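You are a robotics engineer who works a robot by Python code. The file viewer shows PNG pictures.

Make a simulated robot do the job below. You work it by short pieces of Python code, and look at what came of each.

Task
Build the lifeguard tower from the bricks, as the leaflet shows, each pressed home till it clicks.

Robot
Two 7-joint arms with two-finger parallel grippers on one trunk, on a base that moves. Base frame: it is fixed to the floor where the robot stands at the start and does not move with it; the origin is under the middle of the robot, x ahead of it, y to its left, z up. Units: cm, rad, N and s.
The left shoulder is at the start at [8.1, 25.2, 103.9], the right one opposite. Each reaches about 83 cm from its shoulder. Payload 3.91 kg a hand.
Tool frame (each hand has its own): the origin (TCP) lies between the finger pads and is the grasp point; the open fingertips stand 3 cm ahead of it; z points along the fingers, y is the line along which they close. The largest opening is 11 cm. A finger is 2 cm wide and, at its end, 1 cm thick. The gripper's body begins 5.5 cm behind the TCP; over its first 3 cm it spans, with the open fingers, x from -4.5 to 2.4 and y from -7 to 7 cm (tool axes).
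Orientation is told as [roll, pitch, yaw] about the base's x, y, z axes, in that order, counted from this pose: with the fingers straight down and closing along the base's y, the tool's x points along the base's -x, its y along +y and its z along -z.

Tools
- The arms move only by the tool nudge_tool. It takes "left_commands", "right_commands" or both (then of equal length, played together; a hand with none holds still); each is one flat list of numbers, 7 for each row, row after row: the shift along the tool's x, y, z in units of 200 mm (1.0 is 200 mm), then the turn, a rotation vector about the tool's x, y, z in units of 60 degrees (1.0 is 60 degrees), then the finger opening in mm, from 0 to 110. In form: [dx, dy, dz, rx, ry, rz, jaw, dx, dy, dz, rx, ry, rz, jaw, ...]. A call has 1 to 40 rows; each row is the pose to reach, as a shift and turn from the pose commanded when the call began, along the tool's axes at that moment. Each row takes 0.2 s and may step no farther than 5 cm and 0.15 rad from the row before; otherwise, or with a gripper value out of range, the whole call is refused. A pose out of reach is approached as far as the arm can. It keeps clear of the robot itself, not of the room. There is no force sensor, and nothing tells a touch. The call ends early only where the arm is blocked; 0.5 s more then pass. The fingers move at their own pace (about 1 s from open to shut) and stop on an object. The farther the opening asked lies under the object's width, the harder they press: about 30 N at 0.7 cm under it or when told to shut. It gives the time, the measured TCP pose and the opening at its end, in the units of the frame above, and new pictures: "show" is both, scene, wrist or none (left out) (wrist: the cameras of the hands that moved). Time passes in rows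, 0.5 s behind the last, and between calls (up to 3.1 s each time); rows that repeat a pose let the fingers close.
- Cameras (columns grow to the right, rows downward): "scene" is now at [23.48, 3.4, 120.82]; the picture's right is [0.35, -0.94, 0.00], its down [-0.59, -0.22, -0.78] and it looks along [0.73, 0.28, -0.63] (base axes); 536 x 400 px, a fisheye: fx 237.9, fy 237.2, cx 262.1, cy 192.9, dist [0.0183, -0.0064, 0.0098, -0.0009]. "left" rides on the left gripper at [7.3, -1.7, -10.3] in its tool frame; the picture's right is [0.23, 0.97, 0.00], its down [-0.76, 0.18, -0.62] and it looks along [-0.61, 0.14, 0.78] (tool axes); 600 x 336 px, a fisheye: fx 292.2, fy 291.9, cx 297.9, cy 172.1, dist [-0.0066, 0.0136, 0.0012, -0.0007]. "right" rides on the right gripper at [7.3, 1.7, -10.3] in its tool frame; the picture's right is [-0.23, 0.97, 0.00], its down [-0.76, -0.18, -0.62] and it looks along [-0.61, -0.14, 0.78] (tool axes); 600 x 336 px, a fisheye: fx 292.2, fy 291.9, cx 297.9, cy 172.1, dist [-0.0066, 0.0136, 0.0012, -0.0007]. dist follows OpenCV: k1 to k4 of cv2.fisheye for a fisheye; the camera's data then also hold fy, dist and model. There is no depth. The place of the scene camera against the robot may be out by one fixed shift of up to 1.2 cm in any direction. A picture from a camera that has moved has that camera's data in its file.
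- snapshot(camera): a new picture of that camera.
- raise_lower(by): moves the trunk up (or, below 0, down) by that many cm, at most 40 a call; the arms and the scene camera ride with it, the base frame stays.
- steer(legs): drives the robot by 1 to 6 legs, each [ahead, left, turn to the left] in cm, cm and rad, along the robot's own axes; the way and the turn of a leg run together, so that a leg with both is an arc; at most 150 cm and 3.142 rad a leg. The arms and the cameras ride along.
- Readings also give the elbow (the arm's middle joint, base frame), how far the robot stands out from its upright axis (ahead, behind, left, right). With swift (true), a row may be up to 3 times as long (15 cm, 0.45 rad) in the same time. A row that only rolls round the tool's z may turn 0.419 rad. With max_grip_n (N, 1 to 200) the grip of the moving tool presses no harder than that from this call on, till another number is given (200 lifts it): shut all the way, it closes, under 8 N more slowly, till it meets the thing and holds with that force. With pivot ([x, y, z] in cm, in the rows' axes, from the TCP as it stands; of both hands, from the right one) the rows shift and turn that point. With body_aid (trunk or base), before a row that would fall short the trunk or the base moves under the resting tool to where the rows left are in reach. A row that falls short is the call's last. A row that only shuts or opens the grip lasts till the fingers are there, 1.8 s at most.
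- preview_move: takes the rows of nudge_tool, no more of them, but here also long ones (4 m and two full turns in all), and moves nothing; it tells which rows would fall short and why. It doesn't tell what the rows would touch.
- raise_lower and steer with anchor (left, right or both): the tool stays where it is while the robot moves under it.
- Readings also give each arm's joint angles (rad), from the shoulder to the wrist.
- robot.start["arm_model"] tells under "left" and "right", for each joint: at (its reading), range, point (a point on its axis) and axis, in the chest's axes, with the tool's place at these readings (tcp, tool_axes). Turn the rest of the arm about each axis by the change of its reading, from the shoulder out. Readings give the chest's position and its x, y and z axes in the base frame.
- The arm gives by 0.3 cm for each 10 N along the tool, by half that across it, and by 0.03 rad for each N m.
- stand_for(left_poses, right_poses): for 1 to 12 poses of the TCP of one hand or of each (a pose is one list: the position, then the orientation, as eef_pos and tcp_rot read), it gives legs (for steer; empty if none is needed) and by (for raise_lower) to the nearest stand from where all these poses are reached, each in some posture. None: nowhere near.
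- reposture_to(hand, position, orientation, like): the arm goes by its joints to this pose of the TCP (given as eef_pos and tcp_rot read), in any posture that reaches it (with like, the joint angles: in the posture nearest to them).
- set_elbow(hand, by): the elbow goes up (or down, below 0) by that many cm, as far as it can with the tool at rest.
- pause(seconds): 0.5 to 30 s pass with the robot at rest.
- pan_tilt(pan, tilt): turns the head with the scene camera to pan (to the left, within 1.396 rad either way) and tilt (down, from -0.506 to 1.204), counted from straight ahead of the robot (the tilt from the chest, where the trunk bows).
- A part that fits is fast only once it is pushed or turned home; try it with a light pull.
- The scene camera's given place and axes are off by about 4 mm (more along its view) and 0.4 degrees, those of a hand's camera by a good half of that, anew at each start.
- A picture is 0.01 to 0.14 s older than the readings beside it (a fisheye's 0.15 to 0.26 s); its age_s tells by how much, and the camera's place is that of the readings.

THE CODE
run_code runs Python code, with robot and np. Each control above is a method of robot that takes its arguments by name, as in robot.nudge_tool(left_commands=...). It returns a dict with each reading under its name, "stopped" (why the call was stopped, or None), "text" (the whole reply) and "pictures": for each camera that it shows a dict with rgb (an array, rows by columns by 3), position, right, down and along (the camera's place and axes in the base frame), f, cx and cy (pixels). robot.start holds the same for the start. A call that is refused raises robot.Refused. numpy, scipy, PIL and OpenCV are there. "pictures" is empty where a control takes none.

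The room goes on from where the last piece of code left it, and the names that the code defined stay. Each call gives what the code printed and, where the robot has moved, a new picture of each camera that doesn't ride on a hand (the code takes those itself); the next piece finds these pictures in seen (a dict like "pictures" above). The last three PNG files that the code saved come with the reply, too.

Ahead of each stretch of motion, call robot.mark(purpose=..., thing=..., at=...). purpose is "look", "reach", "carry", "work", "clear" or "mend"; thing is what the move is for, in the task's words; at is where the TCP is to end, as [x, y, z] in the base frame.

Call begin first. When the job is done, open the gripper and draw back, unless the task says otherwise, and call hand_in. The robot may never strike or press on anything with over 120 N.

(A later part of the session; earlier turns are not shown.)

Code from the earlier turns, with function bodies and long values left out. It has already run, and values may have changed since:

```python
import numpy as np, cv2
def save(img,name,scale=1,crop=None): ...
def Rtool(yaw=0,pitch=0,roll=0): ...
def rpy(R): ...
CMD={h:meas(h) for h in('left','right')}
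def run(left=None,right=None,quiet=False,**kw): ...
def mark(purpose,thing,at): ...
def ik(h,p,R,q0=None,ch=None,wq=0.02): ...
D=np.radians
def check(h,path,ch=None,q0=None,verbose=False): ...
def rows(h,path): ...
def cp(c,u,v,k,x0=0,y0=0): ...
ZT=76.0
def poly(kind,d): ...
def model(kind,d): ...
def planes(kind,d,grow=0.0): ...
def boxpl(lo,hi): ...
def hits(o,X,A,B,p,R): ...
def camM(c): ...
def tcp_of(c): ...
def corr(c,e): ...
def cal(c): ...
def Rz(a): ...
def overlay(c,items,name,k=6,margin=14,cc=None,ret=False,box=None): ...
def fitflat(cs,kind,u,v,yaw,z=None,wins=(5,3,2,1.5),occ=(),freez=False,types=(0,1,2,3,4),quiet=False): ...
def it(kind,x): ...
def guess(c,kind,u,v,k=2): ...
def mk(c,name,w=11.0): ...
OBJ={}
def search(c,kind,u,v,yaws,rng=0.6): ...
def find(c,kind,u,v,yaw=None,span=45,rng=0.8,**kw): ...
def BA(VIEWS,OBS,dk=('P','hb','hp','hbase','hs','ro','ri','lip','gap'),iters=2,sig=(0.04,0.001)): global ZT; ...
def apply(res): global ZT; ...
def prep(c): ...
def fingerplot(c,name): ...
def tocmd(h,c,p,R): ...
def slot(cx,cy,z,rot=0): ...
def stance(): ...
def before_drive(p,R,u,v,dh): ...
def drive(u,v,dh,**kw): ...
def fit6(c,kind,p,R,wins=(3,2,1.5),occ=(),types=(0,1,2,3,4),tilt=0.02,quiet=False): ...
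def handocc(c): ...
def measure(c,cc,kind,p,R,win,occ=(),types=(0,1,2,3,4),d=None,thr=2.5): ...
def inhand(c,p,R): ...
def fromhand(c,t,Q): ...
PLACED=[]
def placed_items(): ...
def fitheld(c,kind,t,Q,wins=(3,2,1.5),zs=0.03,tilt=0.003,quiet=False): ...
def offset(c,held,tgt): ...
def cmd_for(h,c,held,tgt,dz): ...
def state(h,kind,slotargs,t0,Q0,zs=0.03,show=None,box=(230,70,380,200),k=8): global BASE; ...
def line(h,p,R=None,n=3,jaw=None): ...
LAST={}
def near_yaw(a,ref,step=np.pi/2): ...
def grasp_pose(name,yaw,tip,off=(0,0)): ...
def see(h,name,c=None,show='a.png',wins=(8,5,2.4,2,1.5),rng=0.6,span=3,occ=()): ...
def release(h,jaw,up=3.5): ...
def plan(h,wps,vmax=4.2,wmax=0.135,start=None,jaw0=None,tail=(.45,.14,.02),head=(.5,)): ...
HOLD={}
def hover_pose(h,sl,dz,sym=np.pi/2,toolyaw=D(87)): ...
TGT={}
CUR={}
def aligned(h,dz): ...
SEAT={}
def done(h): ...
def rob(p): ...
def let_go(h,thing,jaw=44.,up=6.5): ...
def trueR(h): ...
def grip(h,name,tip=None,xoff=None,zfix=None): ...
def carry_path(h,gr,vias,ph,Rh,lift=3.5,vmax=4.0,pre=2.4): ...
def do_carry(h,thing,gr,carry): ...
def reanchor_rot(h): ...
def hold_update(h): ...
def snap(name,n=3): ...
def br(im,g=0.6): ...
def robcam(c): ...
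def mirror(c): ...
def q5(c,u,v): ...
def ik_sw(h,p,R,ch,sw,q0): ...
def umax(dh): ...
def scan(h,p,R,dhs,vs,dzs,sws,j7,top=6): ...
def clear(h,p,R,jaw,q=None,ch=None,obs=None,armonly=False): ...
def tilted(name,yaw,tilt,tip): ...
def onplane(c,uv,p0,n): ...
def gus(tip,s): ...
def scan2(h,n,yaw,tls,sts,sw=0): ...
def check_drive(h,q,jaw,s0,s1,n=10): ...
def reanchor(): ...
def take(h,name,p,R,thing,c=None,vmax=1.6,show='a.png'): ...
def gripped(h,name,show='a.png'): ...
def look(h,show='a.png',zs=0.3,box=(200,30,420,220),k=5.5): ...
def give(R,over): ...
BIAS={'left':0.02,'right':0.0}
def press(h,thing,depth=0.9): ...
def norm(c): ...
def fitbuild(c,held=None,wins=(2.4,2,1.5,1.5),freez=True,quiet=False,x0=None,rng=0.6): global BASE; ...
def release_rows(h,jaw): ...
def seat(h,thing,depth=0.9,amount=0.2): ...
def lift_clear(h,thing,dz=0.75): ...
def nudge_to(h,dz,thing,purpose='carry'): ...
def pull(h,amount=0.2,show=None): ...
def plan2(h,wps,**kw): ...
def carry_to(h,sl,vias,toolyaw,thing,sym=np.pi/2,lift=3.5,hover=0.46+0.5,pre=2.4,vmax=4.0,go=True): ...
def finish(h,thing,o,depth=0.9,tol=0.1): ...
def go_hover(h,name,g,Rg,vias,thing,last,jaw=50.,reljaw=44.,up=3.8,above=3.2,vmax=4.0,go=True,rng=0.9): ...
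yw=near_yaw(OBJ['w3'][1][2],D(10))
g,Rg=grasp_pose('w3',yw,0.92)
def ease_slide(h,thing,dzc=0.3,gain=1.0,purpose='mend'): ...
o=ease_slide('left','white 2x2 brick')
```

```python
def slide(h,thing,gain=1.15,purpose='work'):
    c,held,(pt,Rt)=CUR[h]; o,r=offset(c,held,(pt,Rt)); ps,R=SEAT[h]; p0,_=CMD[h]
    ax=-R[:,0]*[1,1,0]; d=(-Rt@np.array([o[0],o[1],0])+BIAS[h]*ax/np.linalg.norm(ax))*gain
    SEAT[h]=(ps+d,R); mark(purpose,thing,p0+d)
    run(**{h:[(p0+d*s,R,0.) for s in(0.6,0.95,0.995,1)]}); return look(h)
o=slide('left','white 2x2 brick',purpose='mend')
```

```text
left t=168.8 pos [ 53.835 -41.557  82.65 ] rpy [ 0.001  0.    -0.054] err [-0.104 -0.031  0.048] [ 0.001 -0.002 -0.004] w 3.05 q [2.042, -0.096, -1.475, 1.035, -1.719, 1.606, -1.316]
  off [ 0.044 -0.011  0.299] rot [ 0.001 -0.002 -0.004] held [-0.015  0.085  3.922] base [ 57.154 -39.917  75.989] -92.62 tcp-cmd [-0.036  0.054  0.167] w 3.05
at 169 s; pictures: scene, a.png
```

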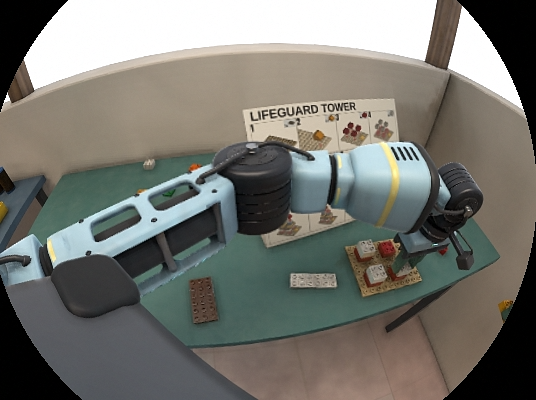

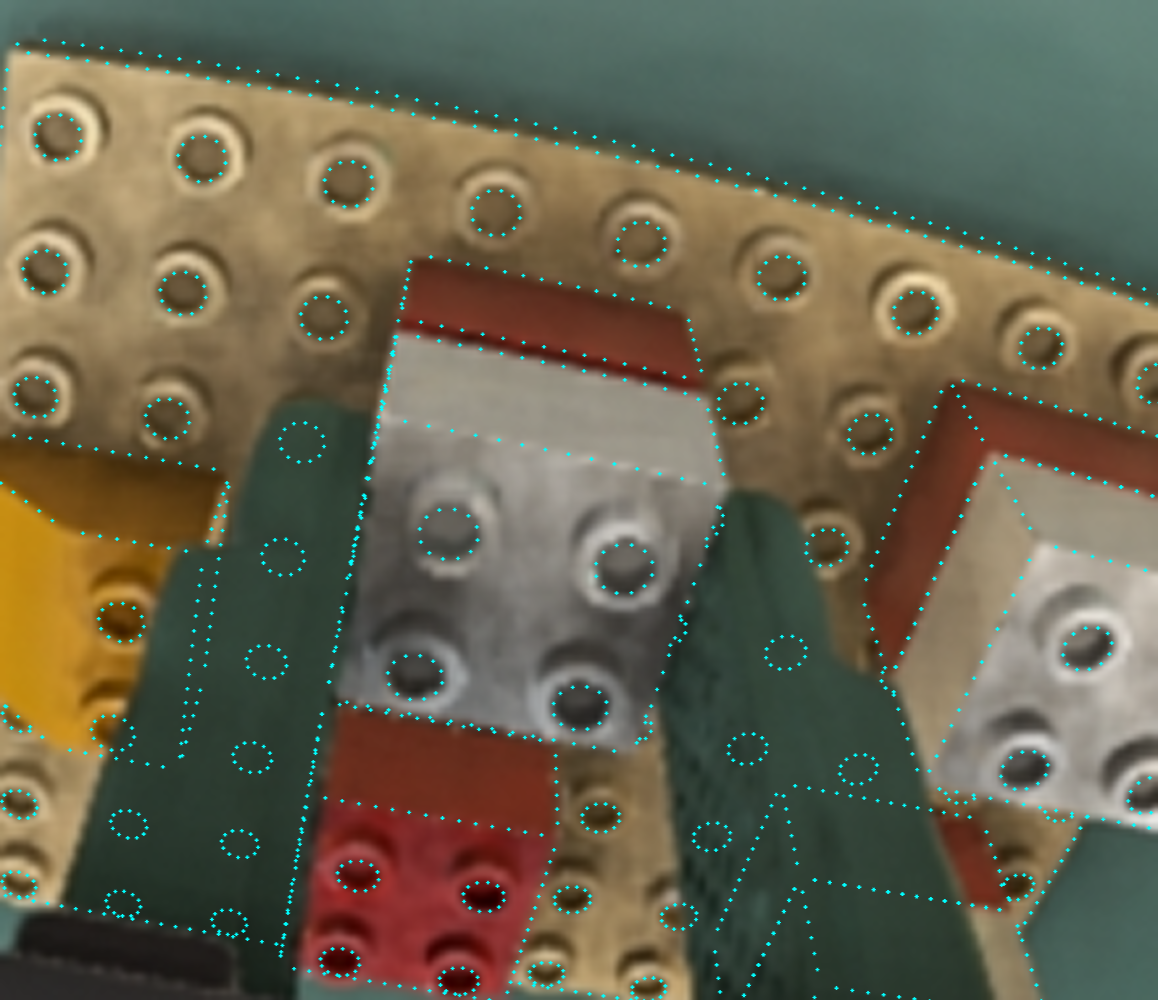

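```python
def press_on(h,thing,depth=0.9):
    ps,R=SEAT[h]; z=np.array([0,0,1.]); d0=CMD[h][0][2]-ps[2]
    hs=list(np.arange(d0-0.35,-depth+0.1,-0.4))+[-depth,-depth-0.01,-depth-0.012]
    mark('work',thing,ps); run(**{h:[(ps+z*d+give(R,min(depth,max(0,0.25-d))),R,0.) for d in hs]}); return look(h)
def lateral(h,o):
    c,held,(pt,Rt)=CUR[h]; R=CMD[h][1]; ax=-R[:,0]*[1,1,0]; return np.linalg.norm((Rt@np.array([o[0][0],o[0][1],0])-BIAS[h]*ax/np.linalg.norm(ax))[:2])
def home(h,thing,depth=0.9,amount=0.2,ztol=0.11):
    o=press_on(h,thing,depth)
    if abs(o[0][2])<ztol and lateral(h,o)<0.09:
        o=pull(h,amount)
        if abs(o[0][2])<ztol and lateral(h,o)<0.09: done(h); print('SEATED',PLACED[-1]); return True
    print('NOT SEATED'); return False
def touch(h,thing,dz=0.18):
    p,R=aligned(h,0); ax=-R[:,0]*[1,1,0]; p=p+BIAS[h]*ax/np.linalg.norm(ax); SEAT[h]=(p,R); d0=CMD[h][0][2]-p[2]
    hs=[min(d0,max(0.7,d0-0.45)),0.5,dz+0.08,dz+0.01,dz+0.002,dz]
    mark('work',thing,p); run(**{h:[(p+[0,0,d],R,0.) for d in hs]},quiet=True); return look(h)
def finish(h,thing,depth=0.9,ztol=0.11,amount=0.2):
    o=touch(h,thing)
    for i in range(2):
        if lateral(h,o)<0.055 and o[0][2]<0.36: break
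        if lateral(h,o)<0.04: break
        o=slide(h,thing)
    if lateral(h,o)>0.07: print('NOT ENGAGED'); return False
    return home(h,thing,depth,amount,ztol)
BIAS['left']=0.025
ok=home('left','white 2x2 brick')
```

```text
left t=169.9 pos [ 53.63  -41.449  82.4  ] rpy [-0.001 -0.006 -0.054] err [-0.309  0.077  0.908] [-0.001 -0.008 -0.004] w 3.05 q [2.037, -0.098, -1.48, 1.035, -1.726, 1.599, -1.314]
  off [ 0.033 -0.011 -0.021] rot [-0.001 -0.009 -0.004] held [-0.002  0.082  3.908] base [ 57.074 -40.075  75.915] -92.78 tcp-cmd [-0.141 -0.081  0.869] w 3.05
left t=170.8 pos [ 53.763 -41.763  82.65 ] rpy [-0.001  0.001 -0.052] err [-0.176 -0.237  0.046] [-0.001 -0.001 -0.002] w 3.05 q [2.042, -0.099, -1.477, 1.028, -1.717, 1.604, -1.319]
  off [ 0.051 -0.009 -0.03 ] rot [-0.001 -0.002 -0.003] held [-0.011  0.084  3.92 ] base [ 57.18  -40.061  76.247] -92.73 tcp-cmd [ 0.004 -0.073  0.092] w 3.05
SEATED ('w3', 'b22', 6, 2, 1.92, 1.5707963267948966)
at 171 s; pictures: scene, a.png, d.png
```

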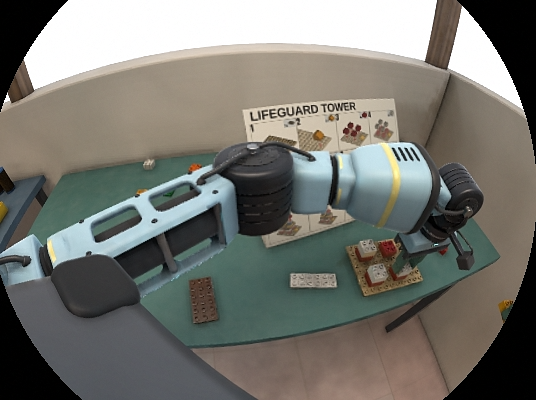

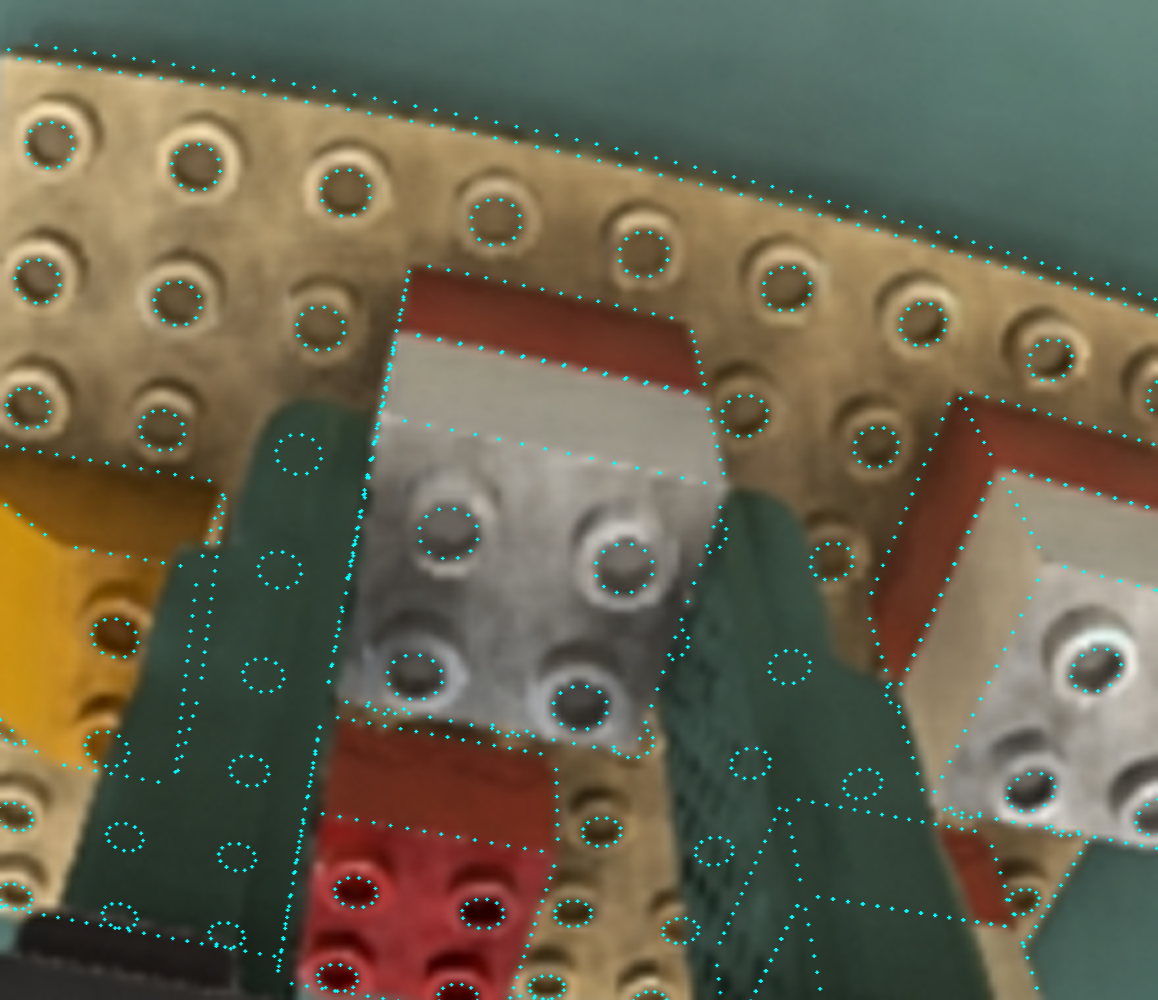

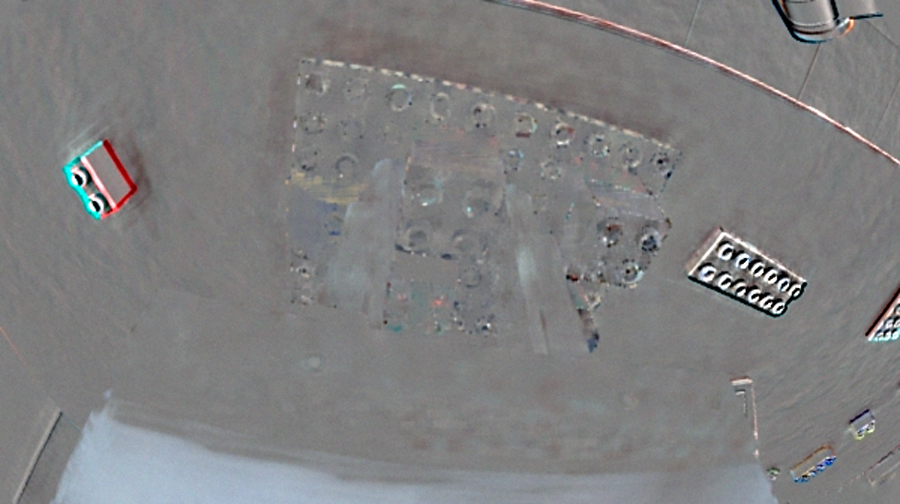

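```python
g,Rg=tilted('w4',OBJ['w4'][1][2],D(-25),1.2)
c=go_hover('left','w4',g-[1.2,-0.2,0],Rg,[((54.5,-33,88),Rtool(D(-3))),((59,-12,88),Rtool(D(-3))),((79,8,87.5),Rtool(D(-7),D(-12))),((97,19,85),Rg)],'white 2x2 brick by the back wall','white 2x2 brick',jaw=48.,vmax=4.3,up=4.2,above=2.8)
save(c['rgb'],'a.png',2)
```

```text
left 26 rows {'leaf': (7.4, 'body', 11), 'wall': (4.2, 'fing', 24)} ikerr 0.00 q [ 1.9    1.485 -1.438  1.297 -1.743  1.05  -2.699] elbow [ 67.511  35.458 103.429]
every row is in reach
left t=177.2 pos [102.501  20.153  82.56 ] rpy [-0.003 -0.435 -0.183] err [-0.259  0.01  -0.02 ] [-0.002  0.002 -0.001] w 4.85 q [1.785, 1.487, -1.323, 1.306, -1.752, 1.051, -2.695]
b22 u 104.814 v 19.716 yaw -10.40 z 75.861 n 140 med 0.18
  in tool axes [0.79  0.023 7.023] yaw err -0.08
at 177 s; pictures: scene, b.png, a.png
```

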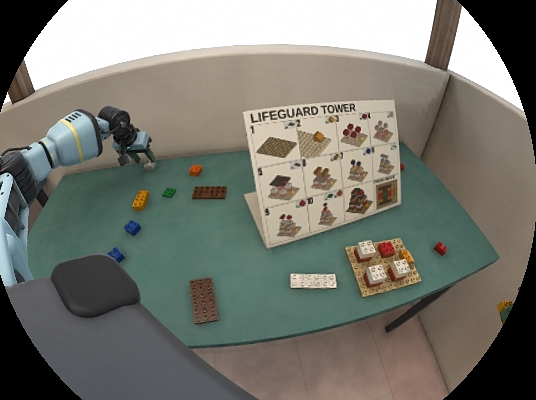

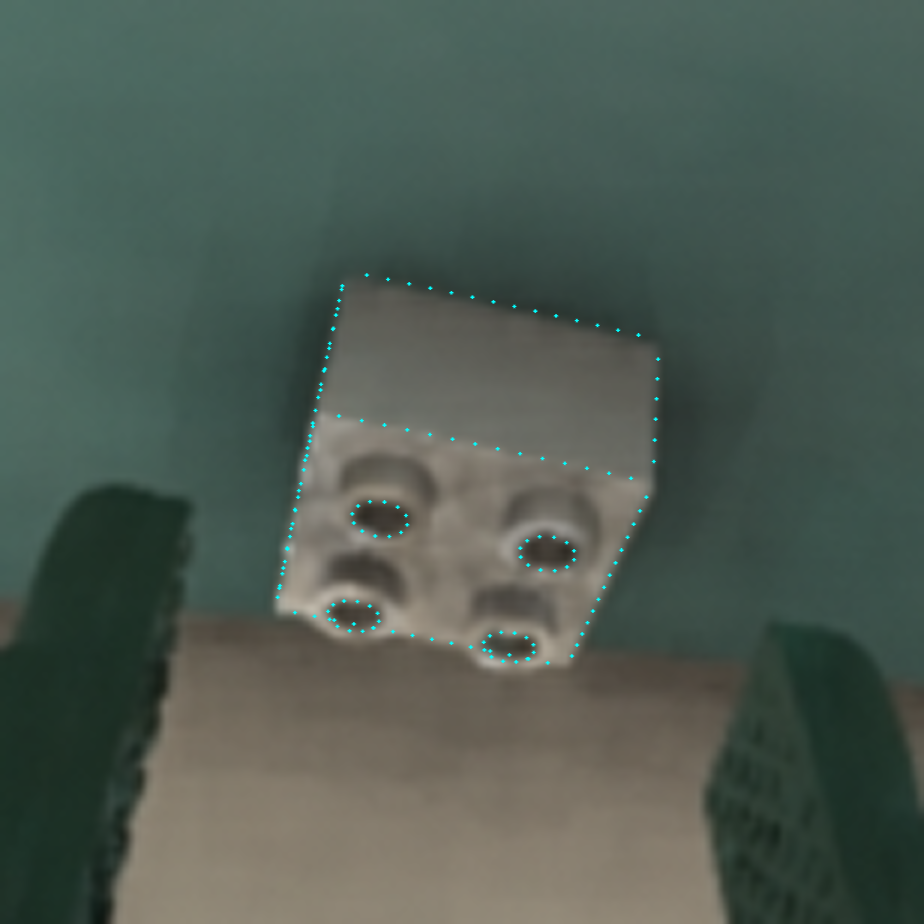

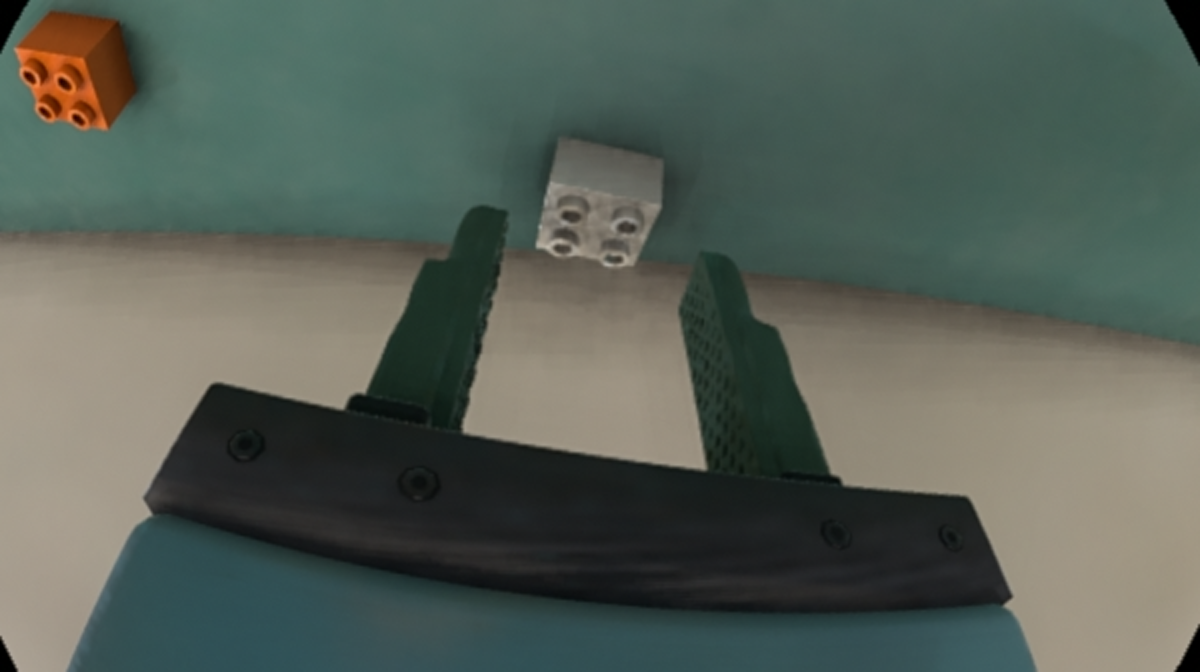

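```python
g,Rg=tilted('w4',OBJ['w4'][1][2],D(-25),1.1)
c=take('left','w4',g,Rg,'white 2x2 brick by the back wall',show='b.png')
p,R=CMD['left']; Rh=hover_pose('left',(6,6,1.92,0),1,toolyaw=D(-3))[1]
o=carry_to('left',(6,6,1.92,0),[(p+[-1.5,0,3.5],R),((80,9,87.5),),((59,-12,88),),((58.5,-33,88),)],D(-3),'white 2x2 brick',vmax=4.3,pre=3,lift=0)
```

```text
left t=178.7 pos [103.779  19.781  79.74 ] rpy [-0.003 -0.435 -0.183] err [-0.147 -0.074  0.039] [-0.002  0.002 -0.002] w 3.02 q [1.744, 1.426, -1.337, 1.213, -1.738, 0.988, -2.723]
  expected [0.851 0.085 4.046]
held b22 n 139 rms 0.43 t [0.579 0.133 4.105] d [-0.002  0.002  0.003 -0.001 -0.    -0.005]
left 27 rows {'leaf': (9.8, 'body', 10), 'wall': (3.8, 'body', 0)} ikerr 1.54 q [ 2.23  -0.141 -1.851  1.076 -1.773  1.508 -1.191] elbow [ 59.159 -12.33  106.541]
left hand would fall short: row 11, 12, 13, 14 (row 11: joint 4 at its end (1 is at the shoulder); short by 4.4 cm and 0.0 rad; another posture of the arm reaches the last pose; with body_aid the robot looks for a place from which the rows are in reach) (6, 6, 1.92, 1.5707963267948966) [-0.    -0.438 -0.048]
at 179 s; pictures: scene, b.png
```

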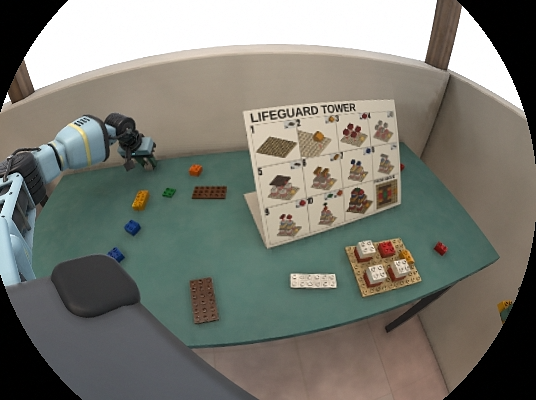

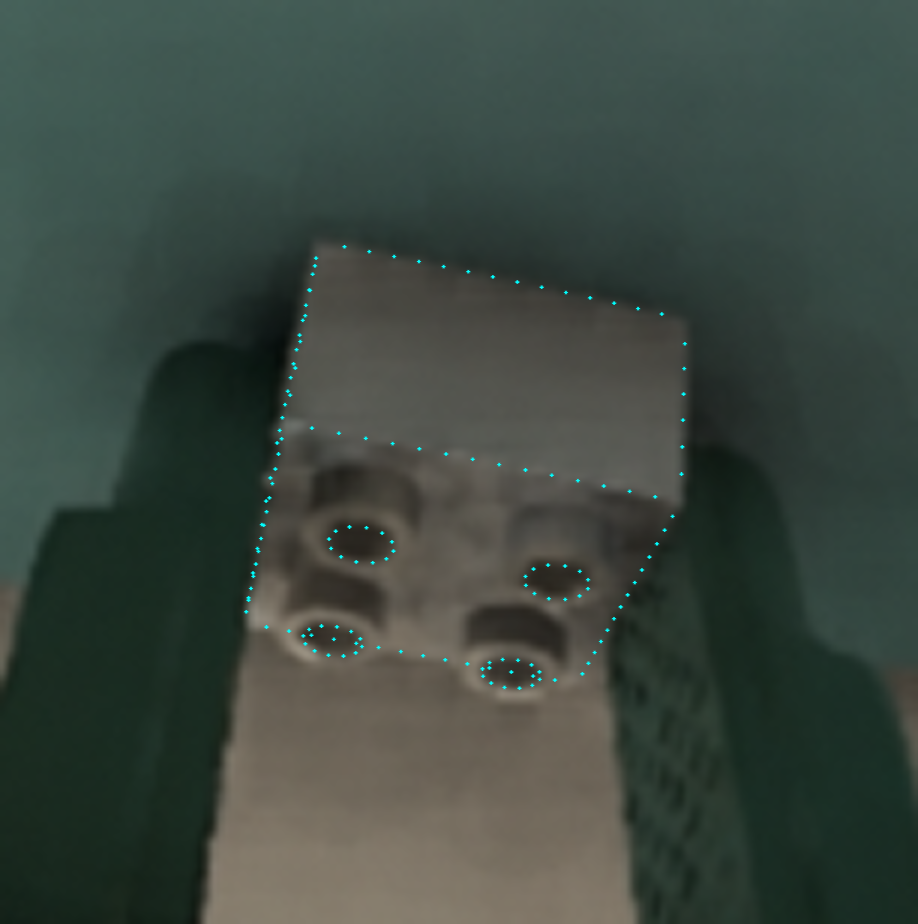

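```python
o=carry_to('left',(6,6,1.92,0),[(p+[-1.5,0,3.5],R),((80,7,87.5),Rtool(D(-6),D(-8))),((62,-10,88),Rtool(D(-3),D(-6))),((58.5,-31,88),)],D(-3),'white 2x2 brick',vmax=4.3,pre=3,lift=0)
```

```text
left 27 rows {'leaf': (6.4, 'body', 10), 'wall': (3.8, 'body', 0)} ikerr 0.00 q [ 2.057 -0.118 -1.565  1.076 -2.074  1.684 -1.255] elbow [ 59.657 -11.892 101.742]
every row is in reach (6, 6, 1.92, 1.5707963267948966) [-0.    -0.438 -0.048]
left t=184.2 pos [ 59.056 -42.023  83.54 ] rpy [ 0.002 -0.436 -0.046] err [-0.021 -0.137  0.147] [0.002 0.002 0.002] w 3.02 q [2.157, -0.131, -1.721, 1.066, -1.902, 1.59, -1.218]
  off [ 0.02  -0.156  1.088] rot [-0.003  0.001  0.006] held [0.586 0.131 4.12 ] base [ 57.241 -39.967  75.886] -92.72 tcp-cmd [ 0.077 -0.058  0.122] w 3.02
at 184 s; pictures: scene, a.png
```

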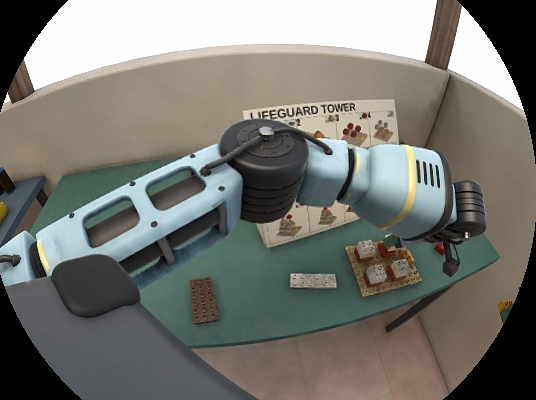

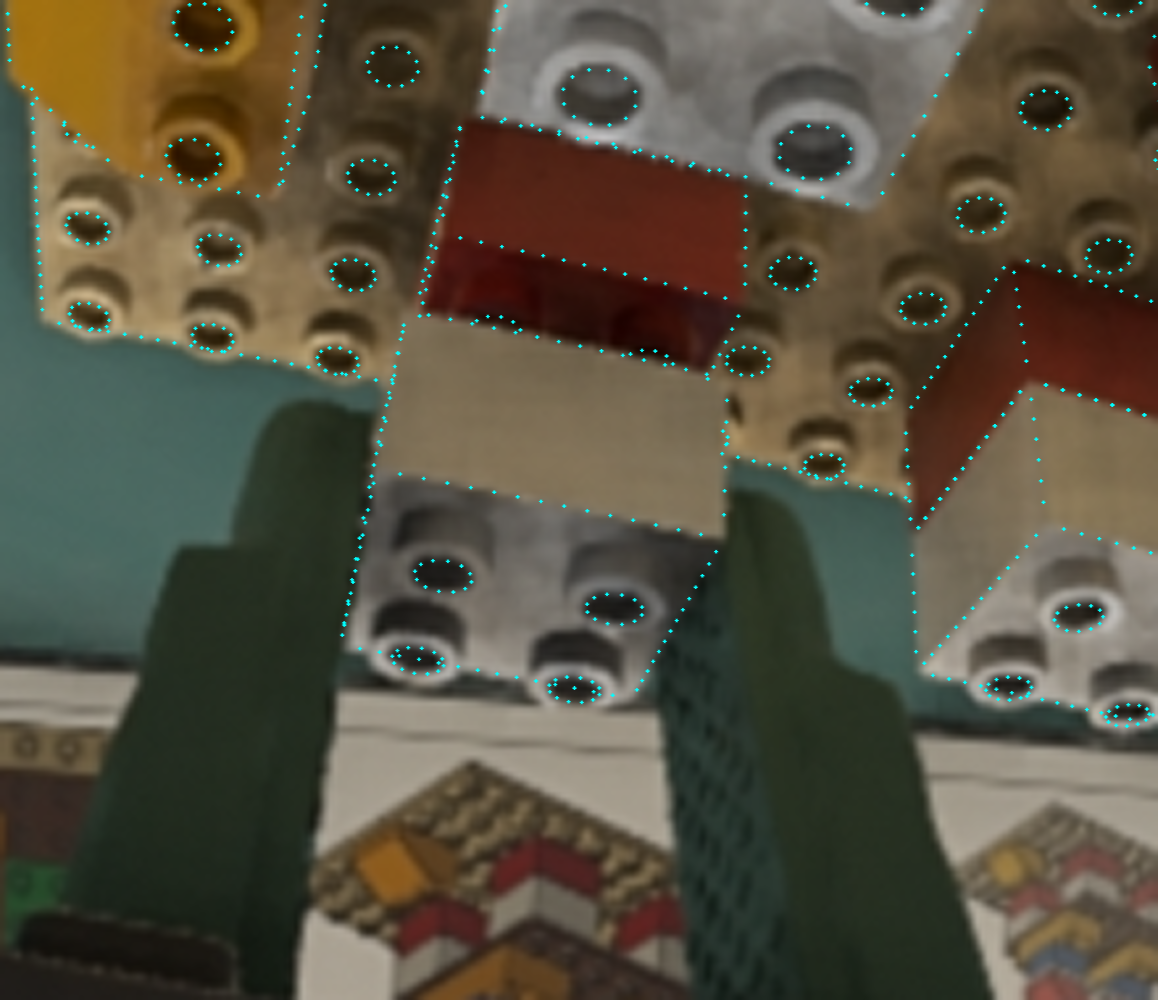

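```python
ok=finish('left','white 2x2 brick')
```

```text
off [0.006 0.127 0.269] rot [-0.003 -0.    -0.002] held [0.586 0.133 4.121] base [ 57.195 -40.123  75.898] -92.77 tcp-cmd [ 0.011 -0.084  0.223] w 3.02
left t=186.4 pos [ 58.922 -41.953  82.65 ] rpy [ 0.    -0.435 -0.056] err [-0.182 -0.082  0.165] [ 0.     0.003 -0.003] w 3.02 q [2.145, -0.133, -1.73, 1.066, -1.911, 1.576, -1.22]
  off [ 0.046 -0.128  0.254] rot [ 0.     0.    -0.004] held [0.574 0.148 4.143] base [ 57.114 -40.102  75.923] -92.77 tcp-cmd [-0.074 -0.199  0.247] w 3.02
left t=187.3 pos [ 58.939 -41.928  82.7  ] rpy [-0.004 -0.437 -0.056] err [-0.148 -0.206  0.215] [-0.004  0.002 -0.005] w 3.02 q [2.145, -0.126, -1.73, 1.079, -1.913, 1.576, -1.213]
  off [ 0.057 -0.016  0.249] rot [-0.003 -0.    -0.003] held [0.573 0.14  4.144] base [ 57.179 -40.08   75.879] -92.75 tcp-cmd [ 0.022 -0.19   0.199] w 3.02
left t=188.4 pos [ 58.923 -41.917  82.68 ] rpy [-0.007 -0.447 -0.053] err [-0.354 -0.185  1.287] [-0.007 -0.008 -0.003] w 3.02 q [2.143, -0.127, -1.733, 1.075, -1.92, 1.573, -1.211]
  off [0.064 0.012 0.239] rot [-0.006 -0.007 -0.003] held [0.573 0.143 4.143] base [ 57.192 -40.098  75.902] -92.75 tcp-cmd [-0.174 -0.161  1.295] w 3.02
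NOT SEATED
at 188 s; pictures: scene, a.png
```

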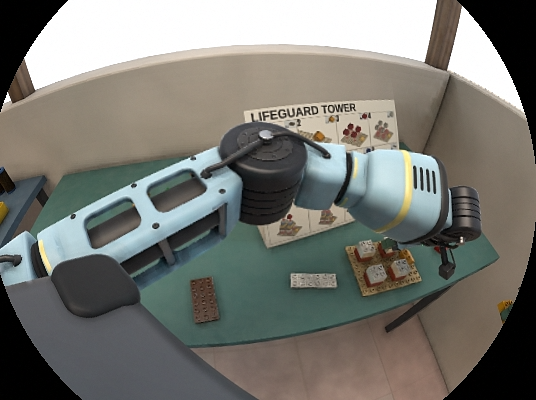

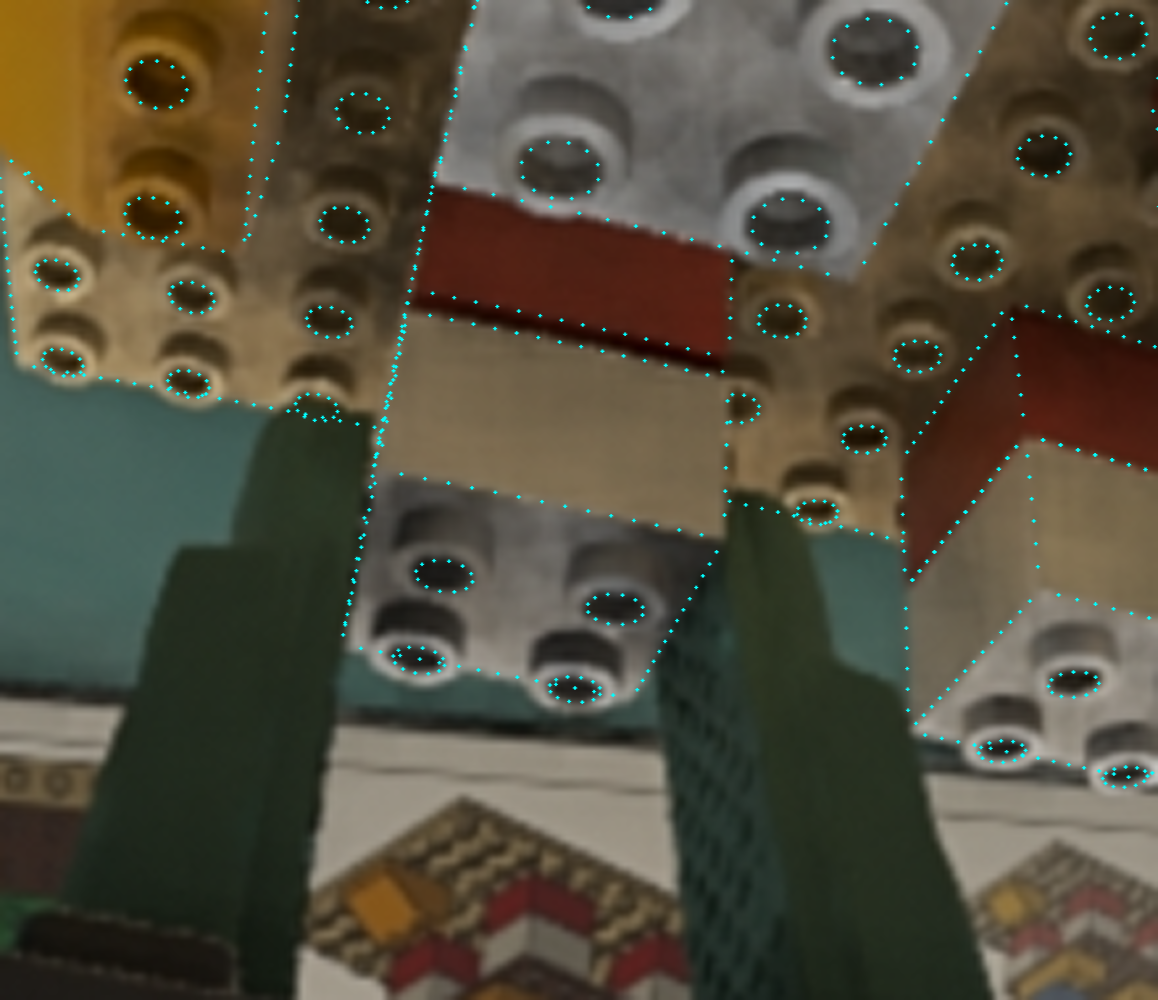

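```python
ZBIAS={'left':0.0,'right':0.0}
def depth_fix(h,ztrue):
    """slide the held estimate along the view ray until its height is the known contact height"""
    c,held,tg=CUR[h]; p,R=fromhand(c,*held); cc=cal(c); d=p+[0,0,1.2]-cc['position']; o,_=offset(c,held,tg); s=(ztrue-o[2])/d[2]
    pa,Ra=tcp_of(c); t=held[0]+Ra.T@(d*s); name,kind,_,Q=HOLD[h]; HOLD[h]=(name,kind,t,Q); CUR[h]=(c,(t,held[1]),tg); ZFIX[h]=True
    SEAT[h]=(SEAT[h][0]-[0,0,ztrue-o[2]],SEAT[h][1]); print('  depth fixed',t,offset(c,(t,held[1]),tg)[0]); return offset(c,(t,held[1]),tg)
ZFIX={'left':False,'right':False}
def look(h,show='a.png',zs=0.3,box=(200,30,420,220),k=5.5):
    name,kind,t,Q=HOLD[h]; c,held,tg=state(h,kind,TGT[h],t,Q,zs=0.003 if ZFIX[h] else zs,show=show,box=box,k=k); LAST[h]=c; CUR[h]=(c,held,tg); CUR[h+'cmd']=CMD[h]; return offset(c,held,tg)
def done(h):
    name,kind,t,Q=HOLD[h]; PLACED.append((name,kind)+tuple(TGT[h])); ZFIX[h]=False
o=depth_fix('left',0.365)
ps,R=SEAT['left']; p0,_=CMD['left']; a=ps+[0,0,0.2]; c,held,(pt,Rt)=CUR['left']; d=-Rt@np.array([o[0][0]-0.025,0,0])*1.1; print(d)
SEAT['left']=(ps+d,R); mark('mend','white 2x2 brick',a+d)
run(left=[(p0+(a-p0)*0.7,R,0.),(a,R,0.)]+[(a+d*s,R,0.) for s in(0.6,0.95,0.995,1)]); o=look('left')
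```

```text
depth fixed [0.683 0.117 3.951] [-0.119 -0.012  0.365]
[ 0.158 -0.008  0.   ]
left t=189.7 pos [ 59.058 -41.707  82.61 ] rpy [-0.005 -0.44  -0.054] err [-0.186  0.023  0.231] [-0.005 -0.001 -0.003] w 3.02 q [2.145, -0.122, -1.731, 1.082, -1.913, 1.574, -1.211]
  off [-0.066 -0.     0.383] rot [-0.003 -0.004 -0.007] held [0.674 0.091 3.952] base [ 57.326 -40.006  76.034] -92.77 tcp-cmd [ 0.05  -0.046  0.458] w 3.02
at 190 s; pictures: scene, a.png
```

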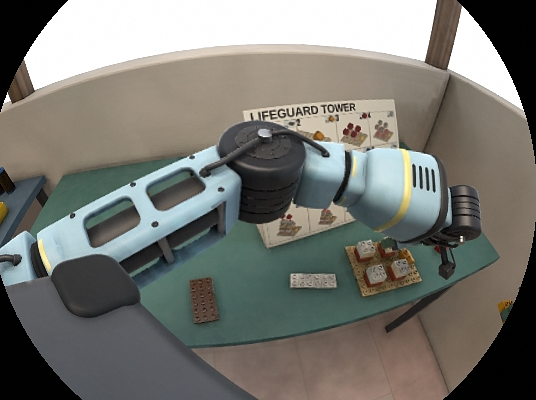

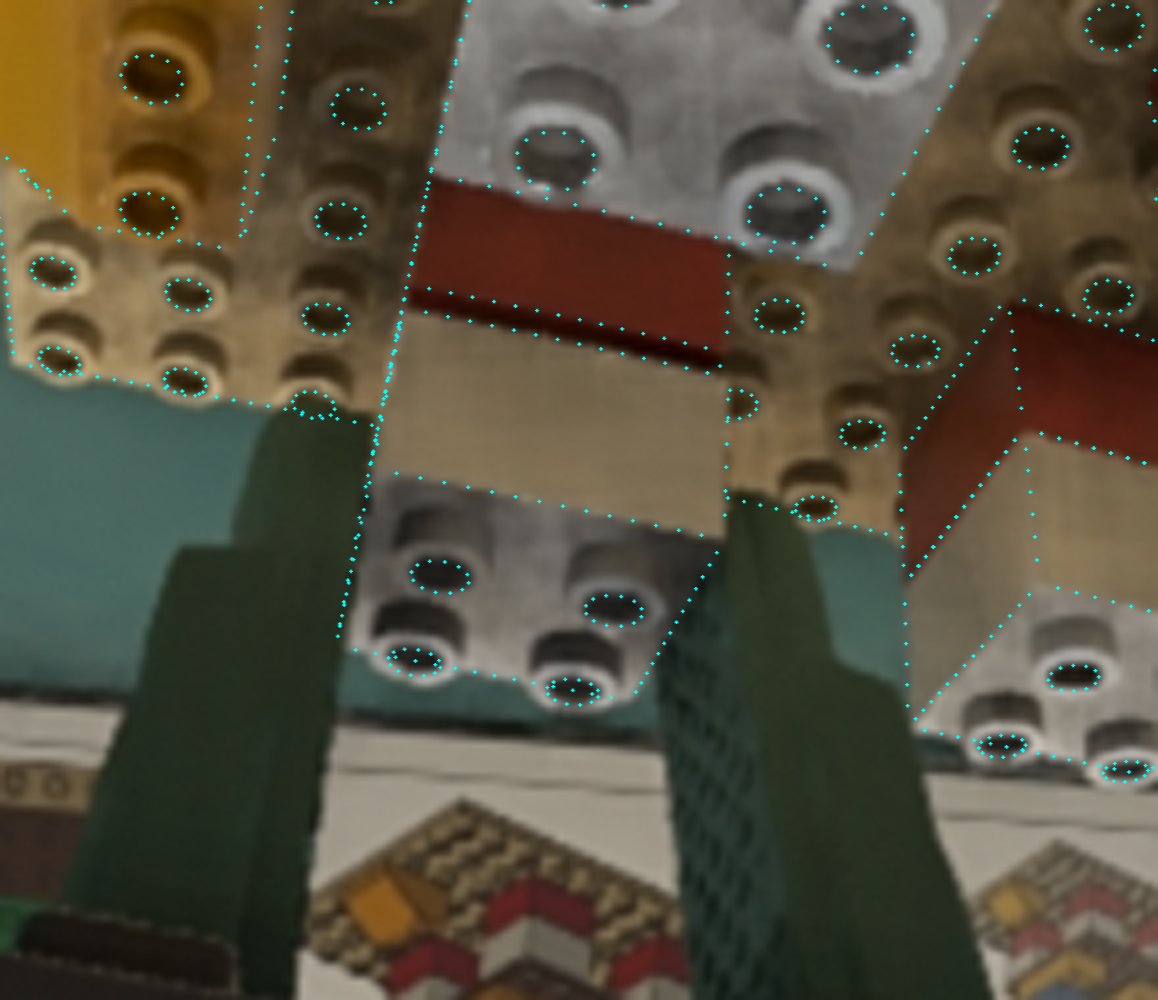

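```python
o=slide('left','white 2x2 brick',gain=1.2,purpose='mend')
```

```text
left t=190.6 pos [ 59.251 -41.867  82.56 ] rpy [-0.001 -0.436 -0.056] err [-0.102 -0.132  0.181] [-0.001  0.003 -0.003] w 3.02 q [2.145, -0.12, -1.731, 1.077, -1.911, 1.573, -1.218]
  off [0.065 0.013 0.28 ] rot [-0.001 -0.001 -0.005] held [0.672 0.097 3.952] base [ 57.36  -39.94   75.897] -92.77 tcp-cmd [0.114 0.014 0.221] w 3.02
at 191 s; pictures: scene, a.png
```

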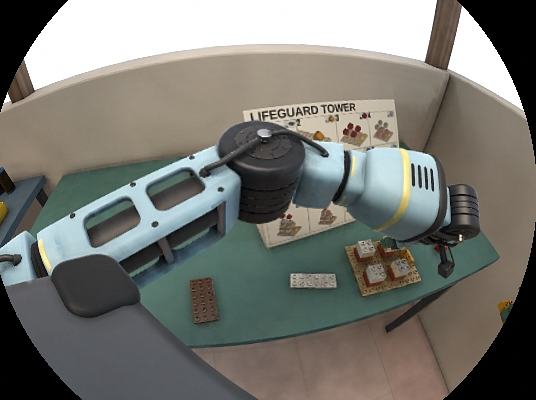

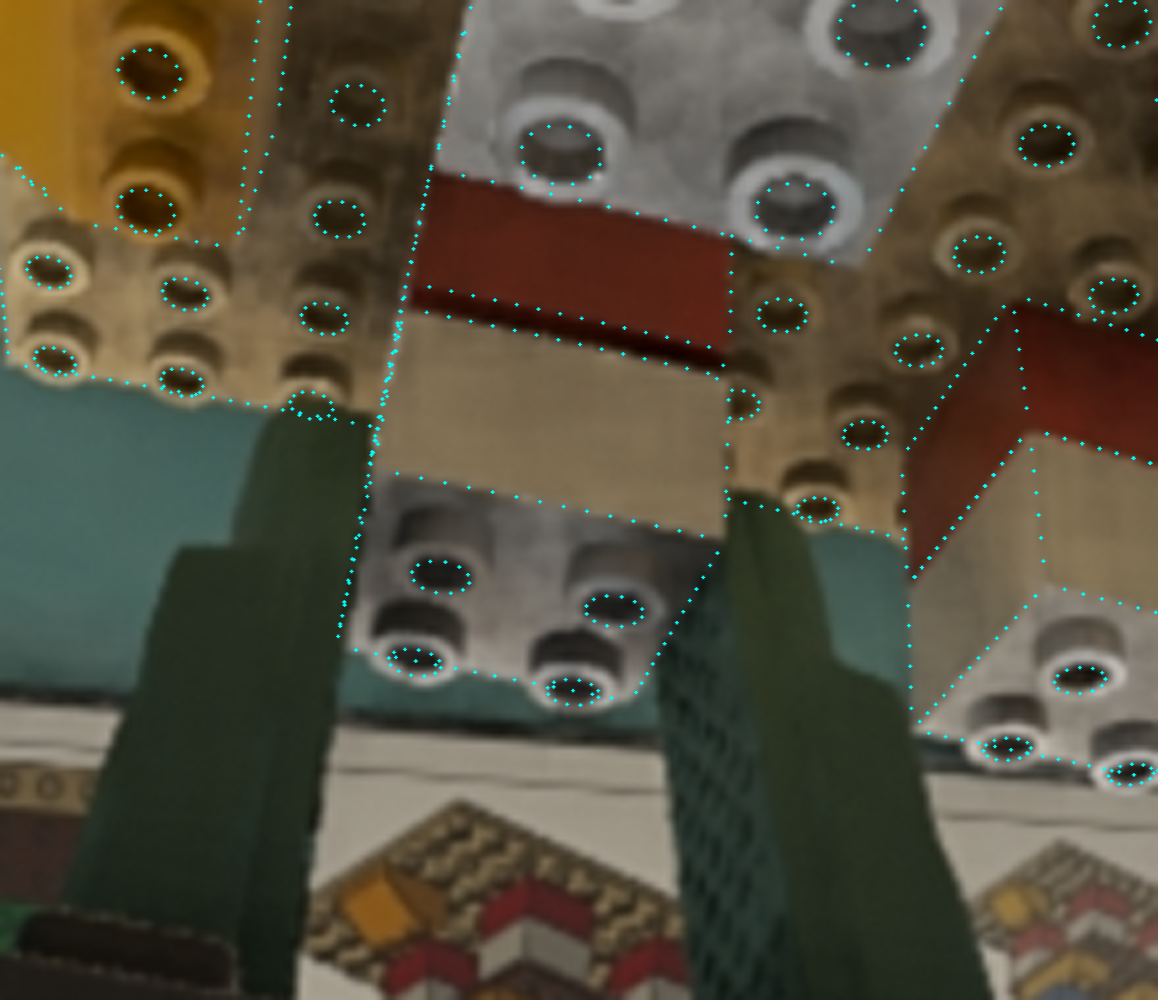

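```python
ok=home('left','white 2x2 brick',depth=0.8)
```

```text
left t=191.7 pos [ 59.283 -41.804  82.34 ] rpy [-0.002 -0.44  -0.054] err [-0.239 -0.059  0.973] [-0.002 -0.001 -0.002] w 3.02 q [2.136, -0.126, -1.735, 1.063, -1.916, 1.567, -1.222]
  off [ 0.063 -0.003 -0.038] rot [ 0.    -0.003 -0.002] held [0.674 0.088 3.951] base [ 57.236 -40.075  75.902] -92.82 tcp-cmd [-0.185 -0.125  0.918] w 3.02
left t=192.6 pos [ 59.38  -41.701  82.35 ] rpy [-0.002 -0.436 -0.054] err [ 0.027  0.035 -0.029] [-0.002  0.003 -0.002] w 3.02 q [2.143, -0.12, -1.733, 1.077, -1.913, 1.571, -1.216]
  off [ 0.064  0.002 -0.039] rot [-0.    -0.001 -0.001] held [0.674 0.091 3.951] base [ 57.301 -40.102  76.079] -92.82 tcp-cmd [ 0.056 -0.161  0.085] w 3.02
SEATED ('w4', 'b22', 6, 6, 1.92, 1.5707963267948966)
at 193 s; pictures: scene, a.png, d.png
```

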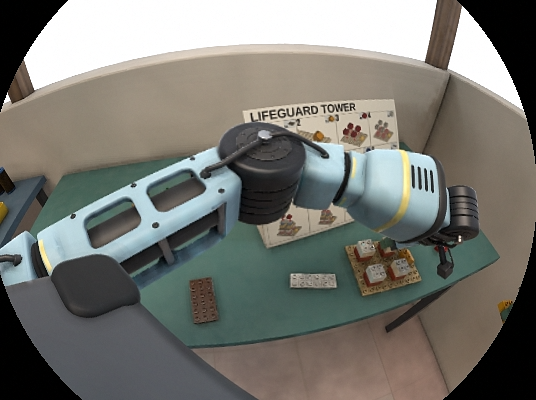

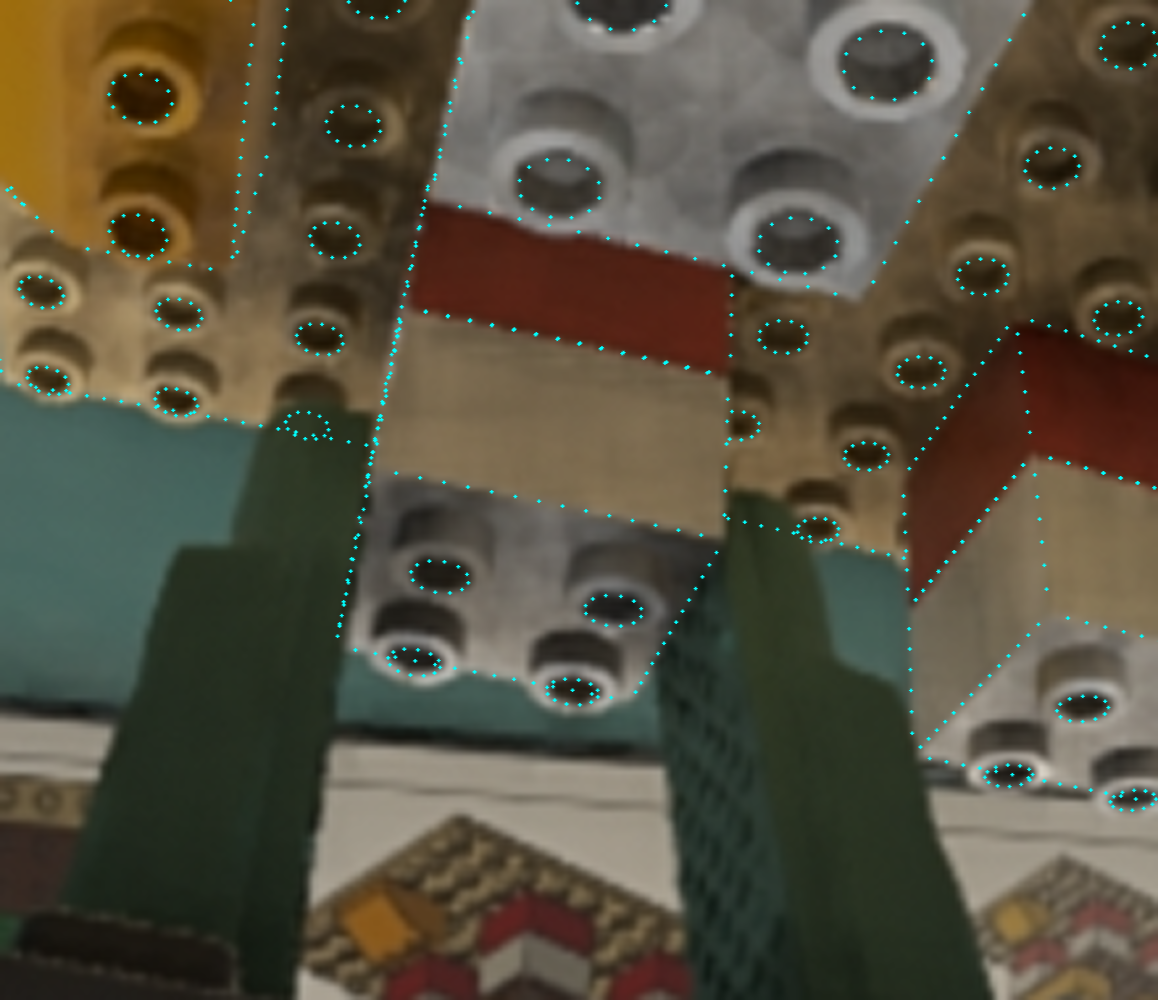

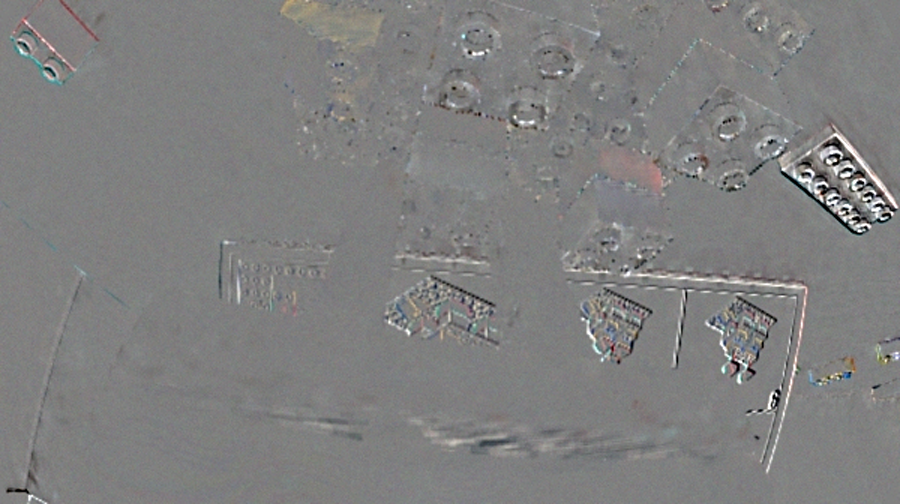

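```python
def plate_pose(name,ref,tip,xc):
    """end grip; xc = where the plate's centre lies along the tool's x"""
    kind,x=OBJ[name]; yaw=near_yaw(x[2]+np.pi/2,ref,np.pi); R=Rtool(yaw)
    return np.array([x[0],x[1],ZT+tip+3])-xc*R[:,0],R
g,Rg=plate_pose('br2',D(-8),0.08,-0.8); print(g,rpy(Rg))
c=go_hover('left','br2',g,Rg,[((58,-30,88),Rtool(D(-3),D(-12))),((61,-9,88),Rtool(D(-4))),((75,4,87),Rg),((85,0,85),Rg)],'brown plate','white 2x2 brick',jaw=110.,go=False)
```

```text
[87.37  -1.704 78.941] [ 0.     0.    -0.153]
left 23 rows {'leaf': (3.8, 'fing', 21), 'wall': (14.4, 'wrist', 21)} ikerr 0.00 q [ 2.047  1.146 -1.533  1.559 -1.613  1.515 -2.125] elbow [ 72.644  25.367 102.976]
every row is in reach
at 193 s; pictures: scene
```

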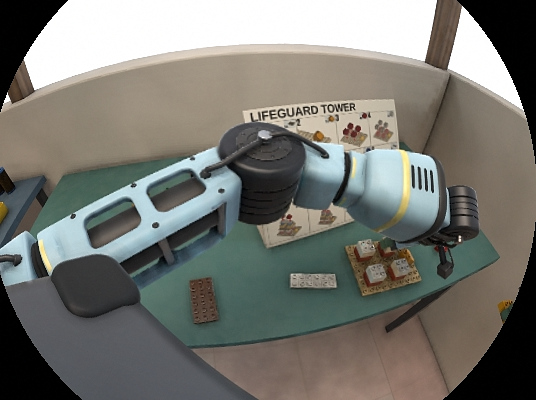

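```python
g,Rg=plate_pose('br2',D(-8),0.08,-0.8); print(g,rpy(Rg))
c=go_hover('left','br2',g,Rg,[((58,-30,88),Rtool(D(-3),D(-12))),((61,-9,88),Rtool(D(-4))),((75,4,87),Rg),((85,0,85),Rg)],'brown plate','white 2x2 brick',jaw=110.)
```

```text
[87.37  -1.704 78.941] [ 0.     0.    -0.153]
left 23 rows {'leaf': (3.8, 'fing', 21), 'wall': (14.4, 'wrist', 21)} ikerr 0.00 q [ 2.047  1.146 -1.533  1.559 -1.613  1.515 -2.125] elbow [ 72.644  25.367 102.976]
every row is in reach
left t=198.0 pos [87.268 -1.862 82.29 ] rpy [-0.003  0.003 -0.15 ] err [-0.102 -0.157  0.149] [-0.003  0.003  0.003] w 11.0 q [2.033, 1.141, -1.51, 1.557, -1.614, 1.524, -2.119]
p36 u 88.152 v -1.719 yaw 81.28 z 75.861 n 408 med 0.24
  in tool axes [-0.709  0.313  6.349] yaw err 0.18
at 198 s; pictures: scene, b.png
```

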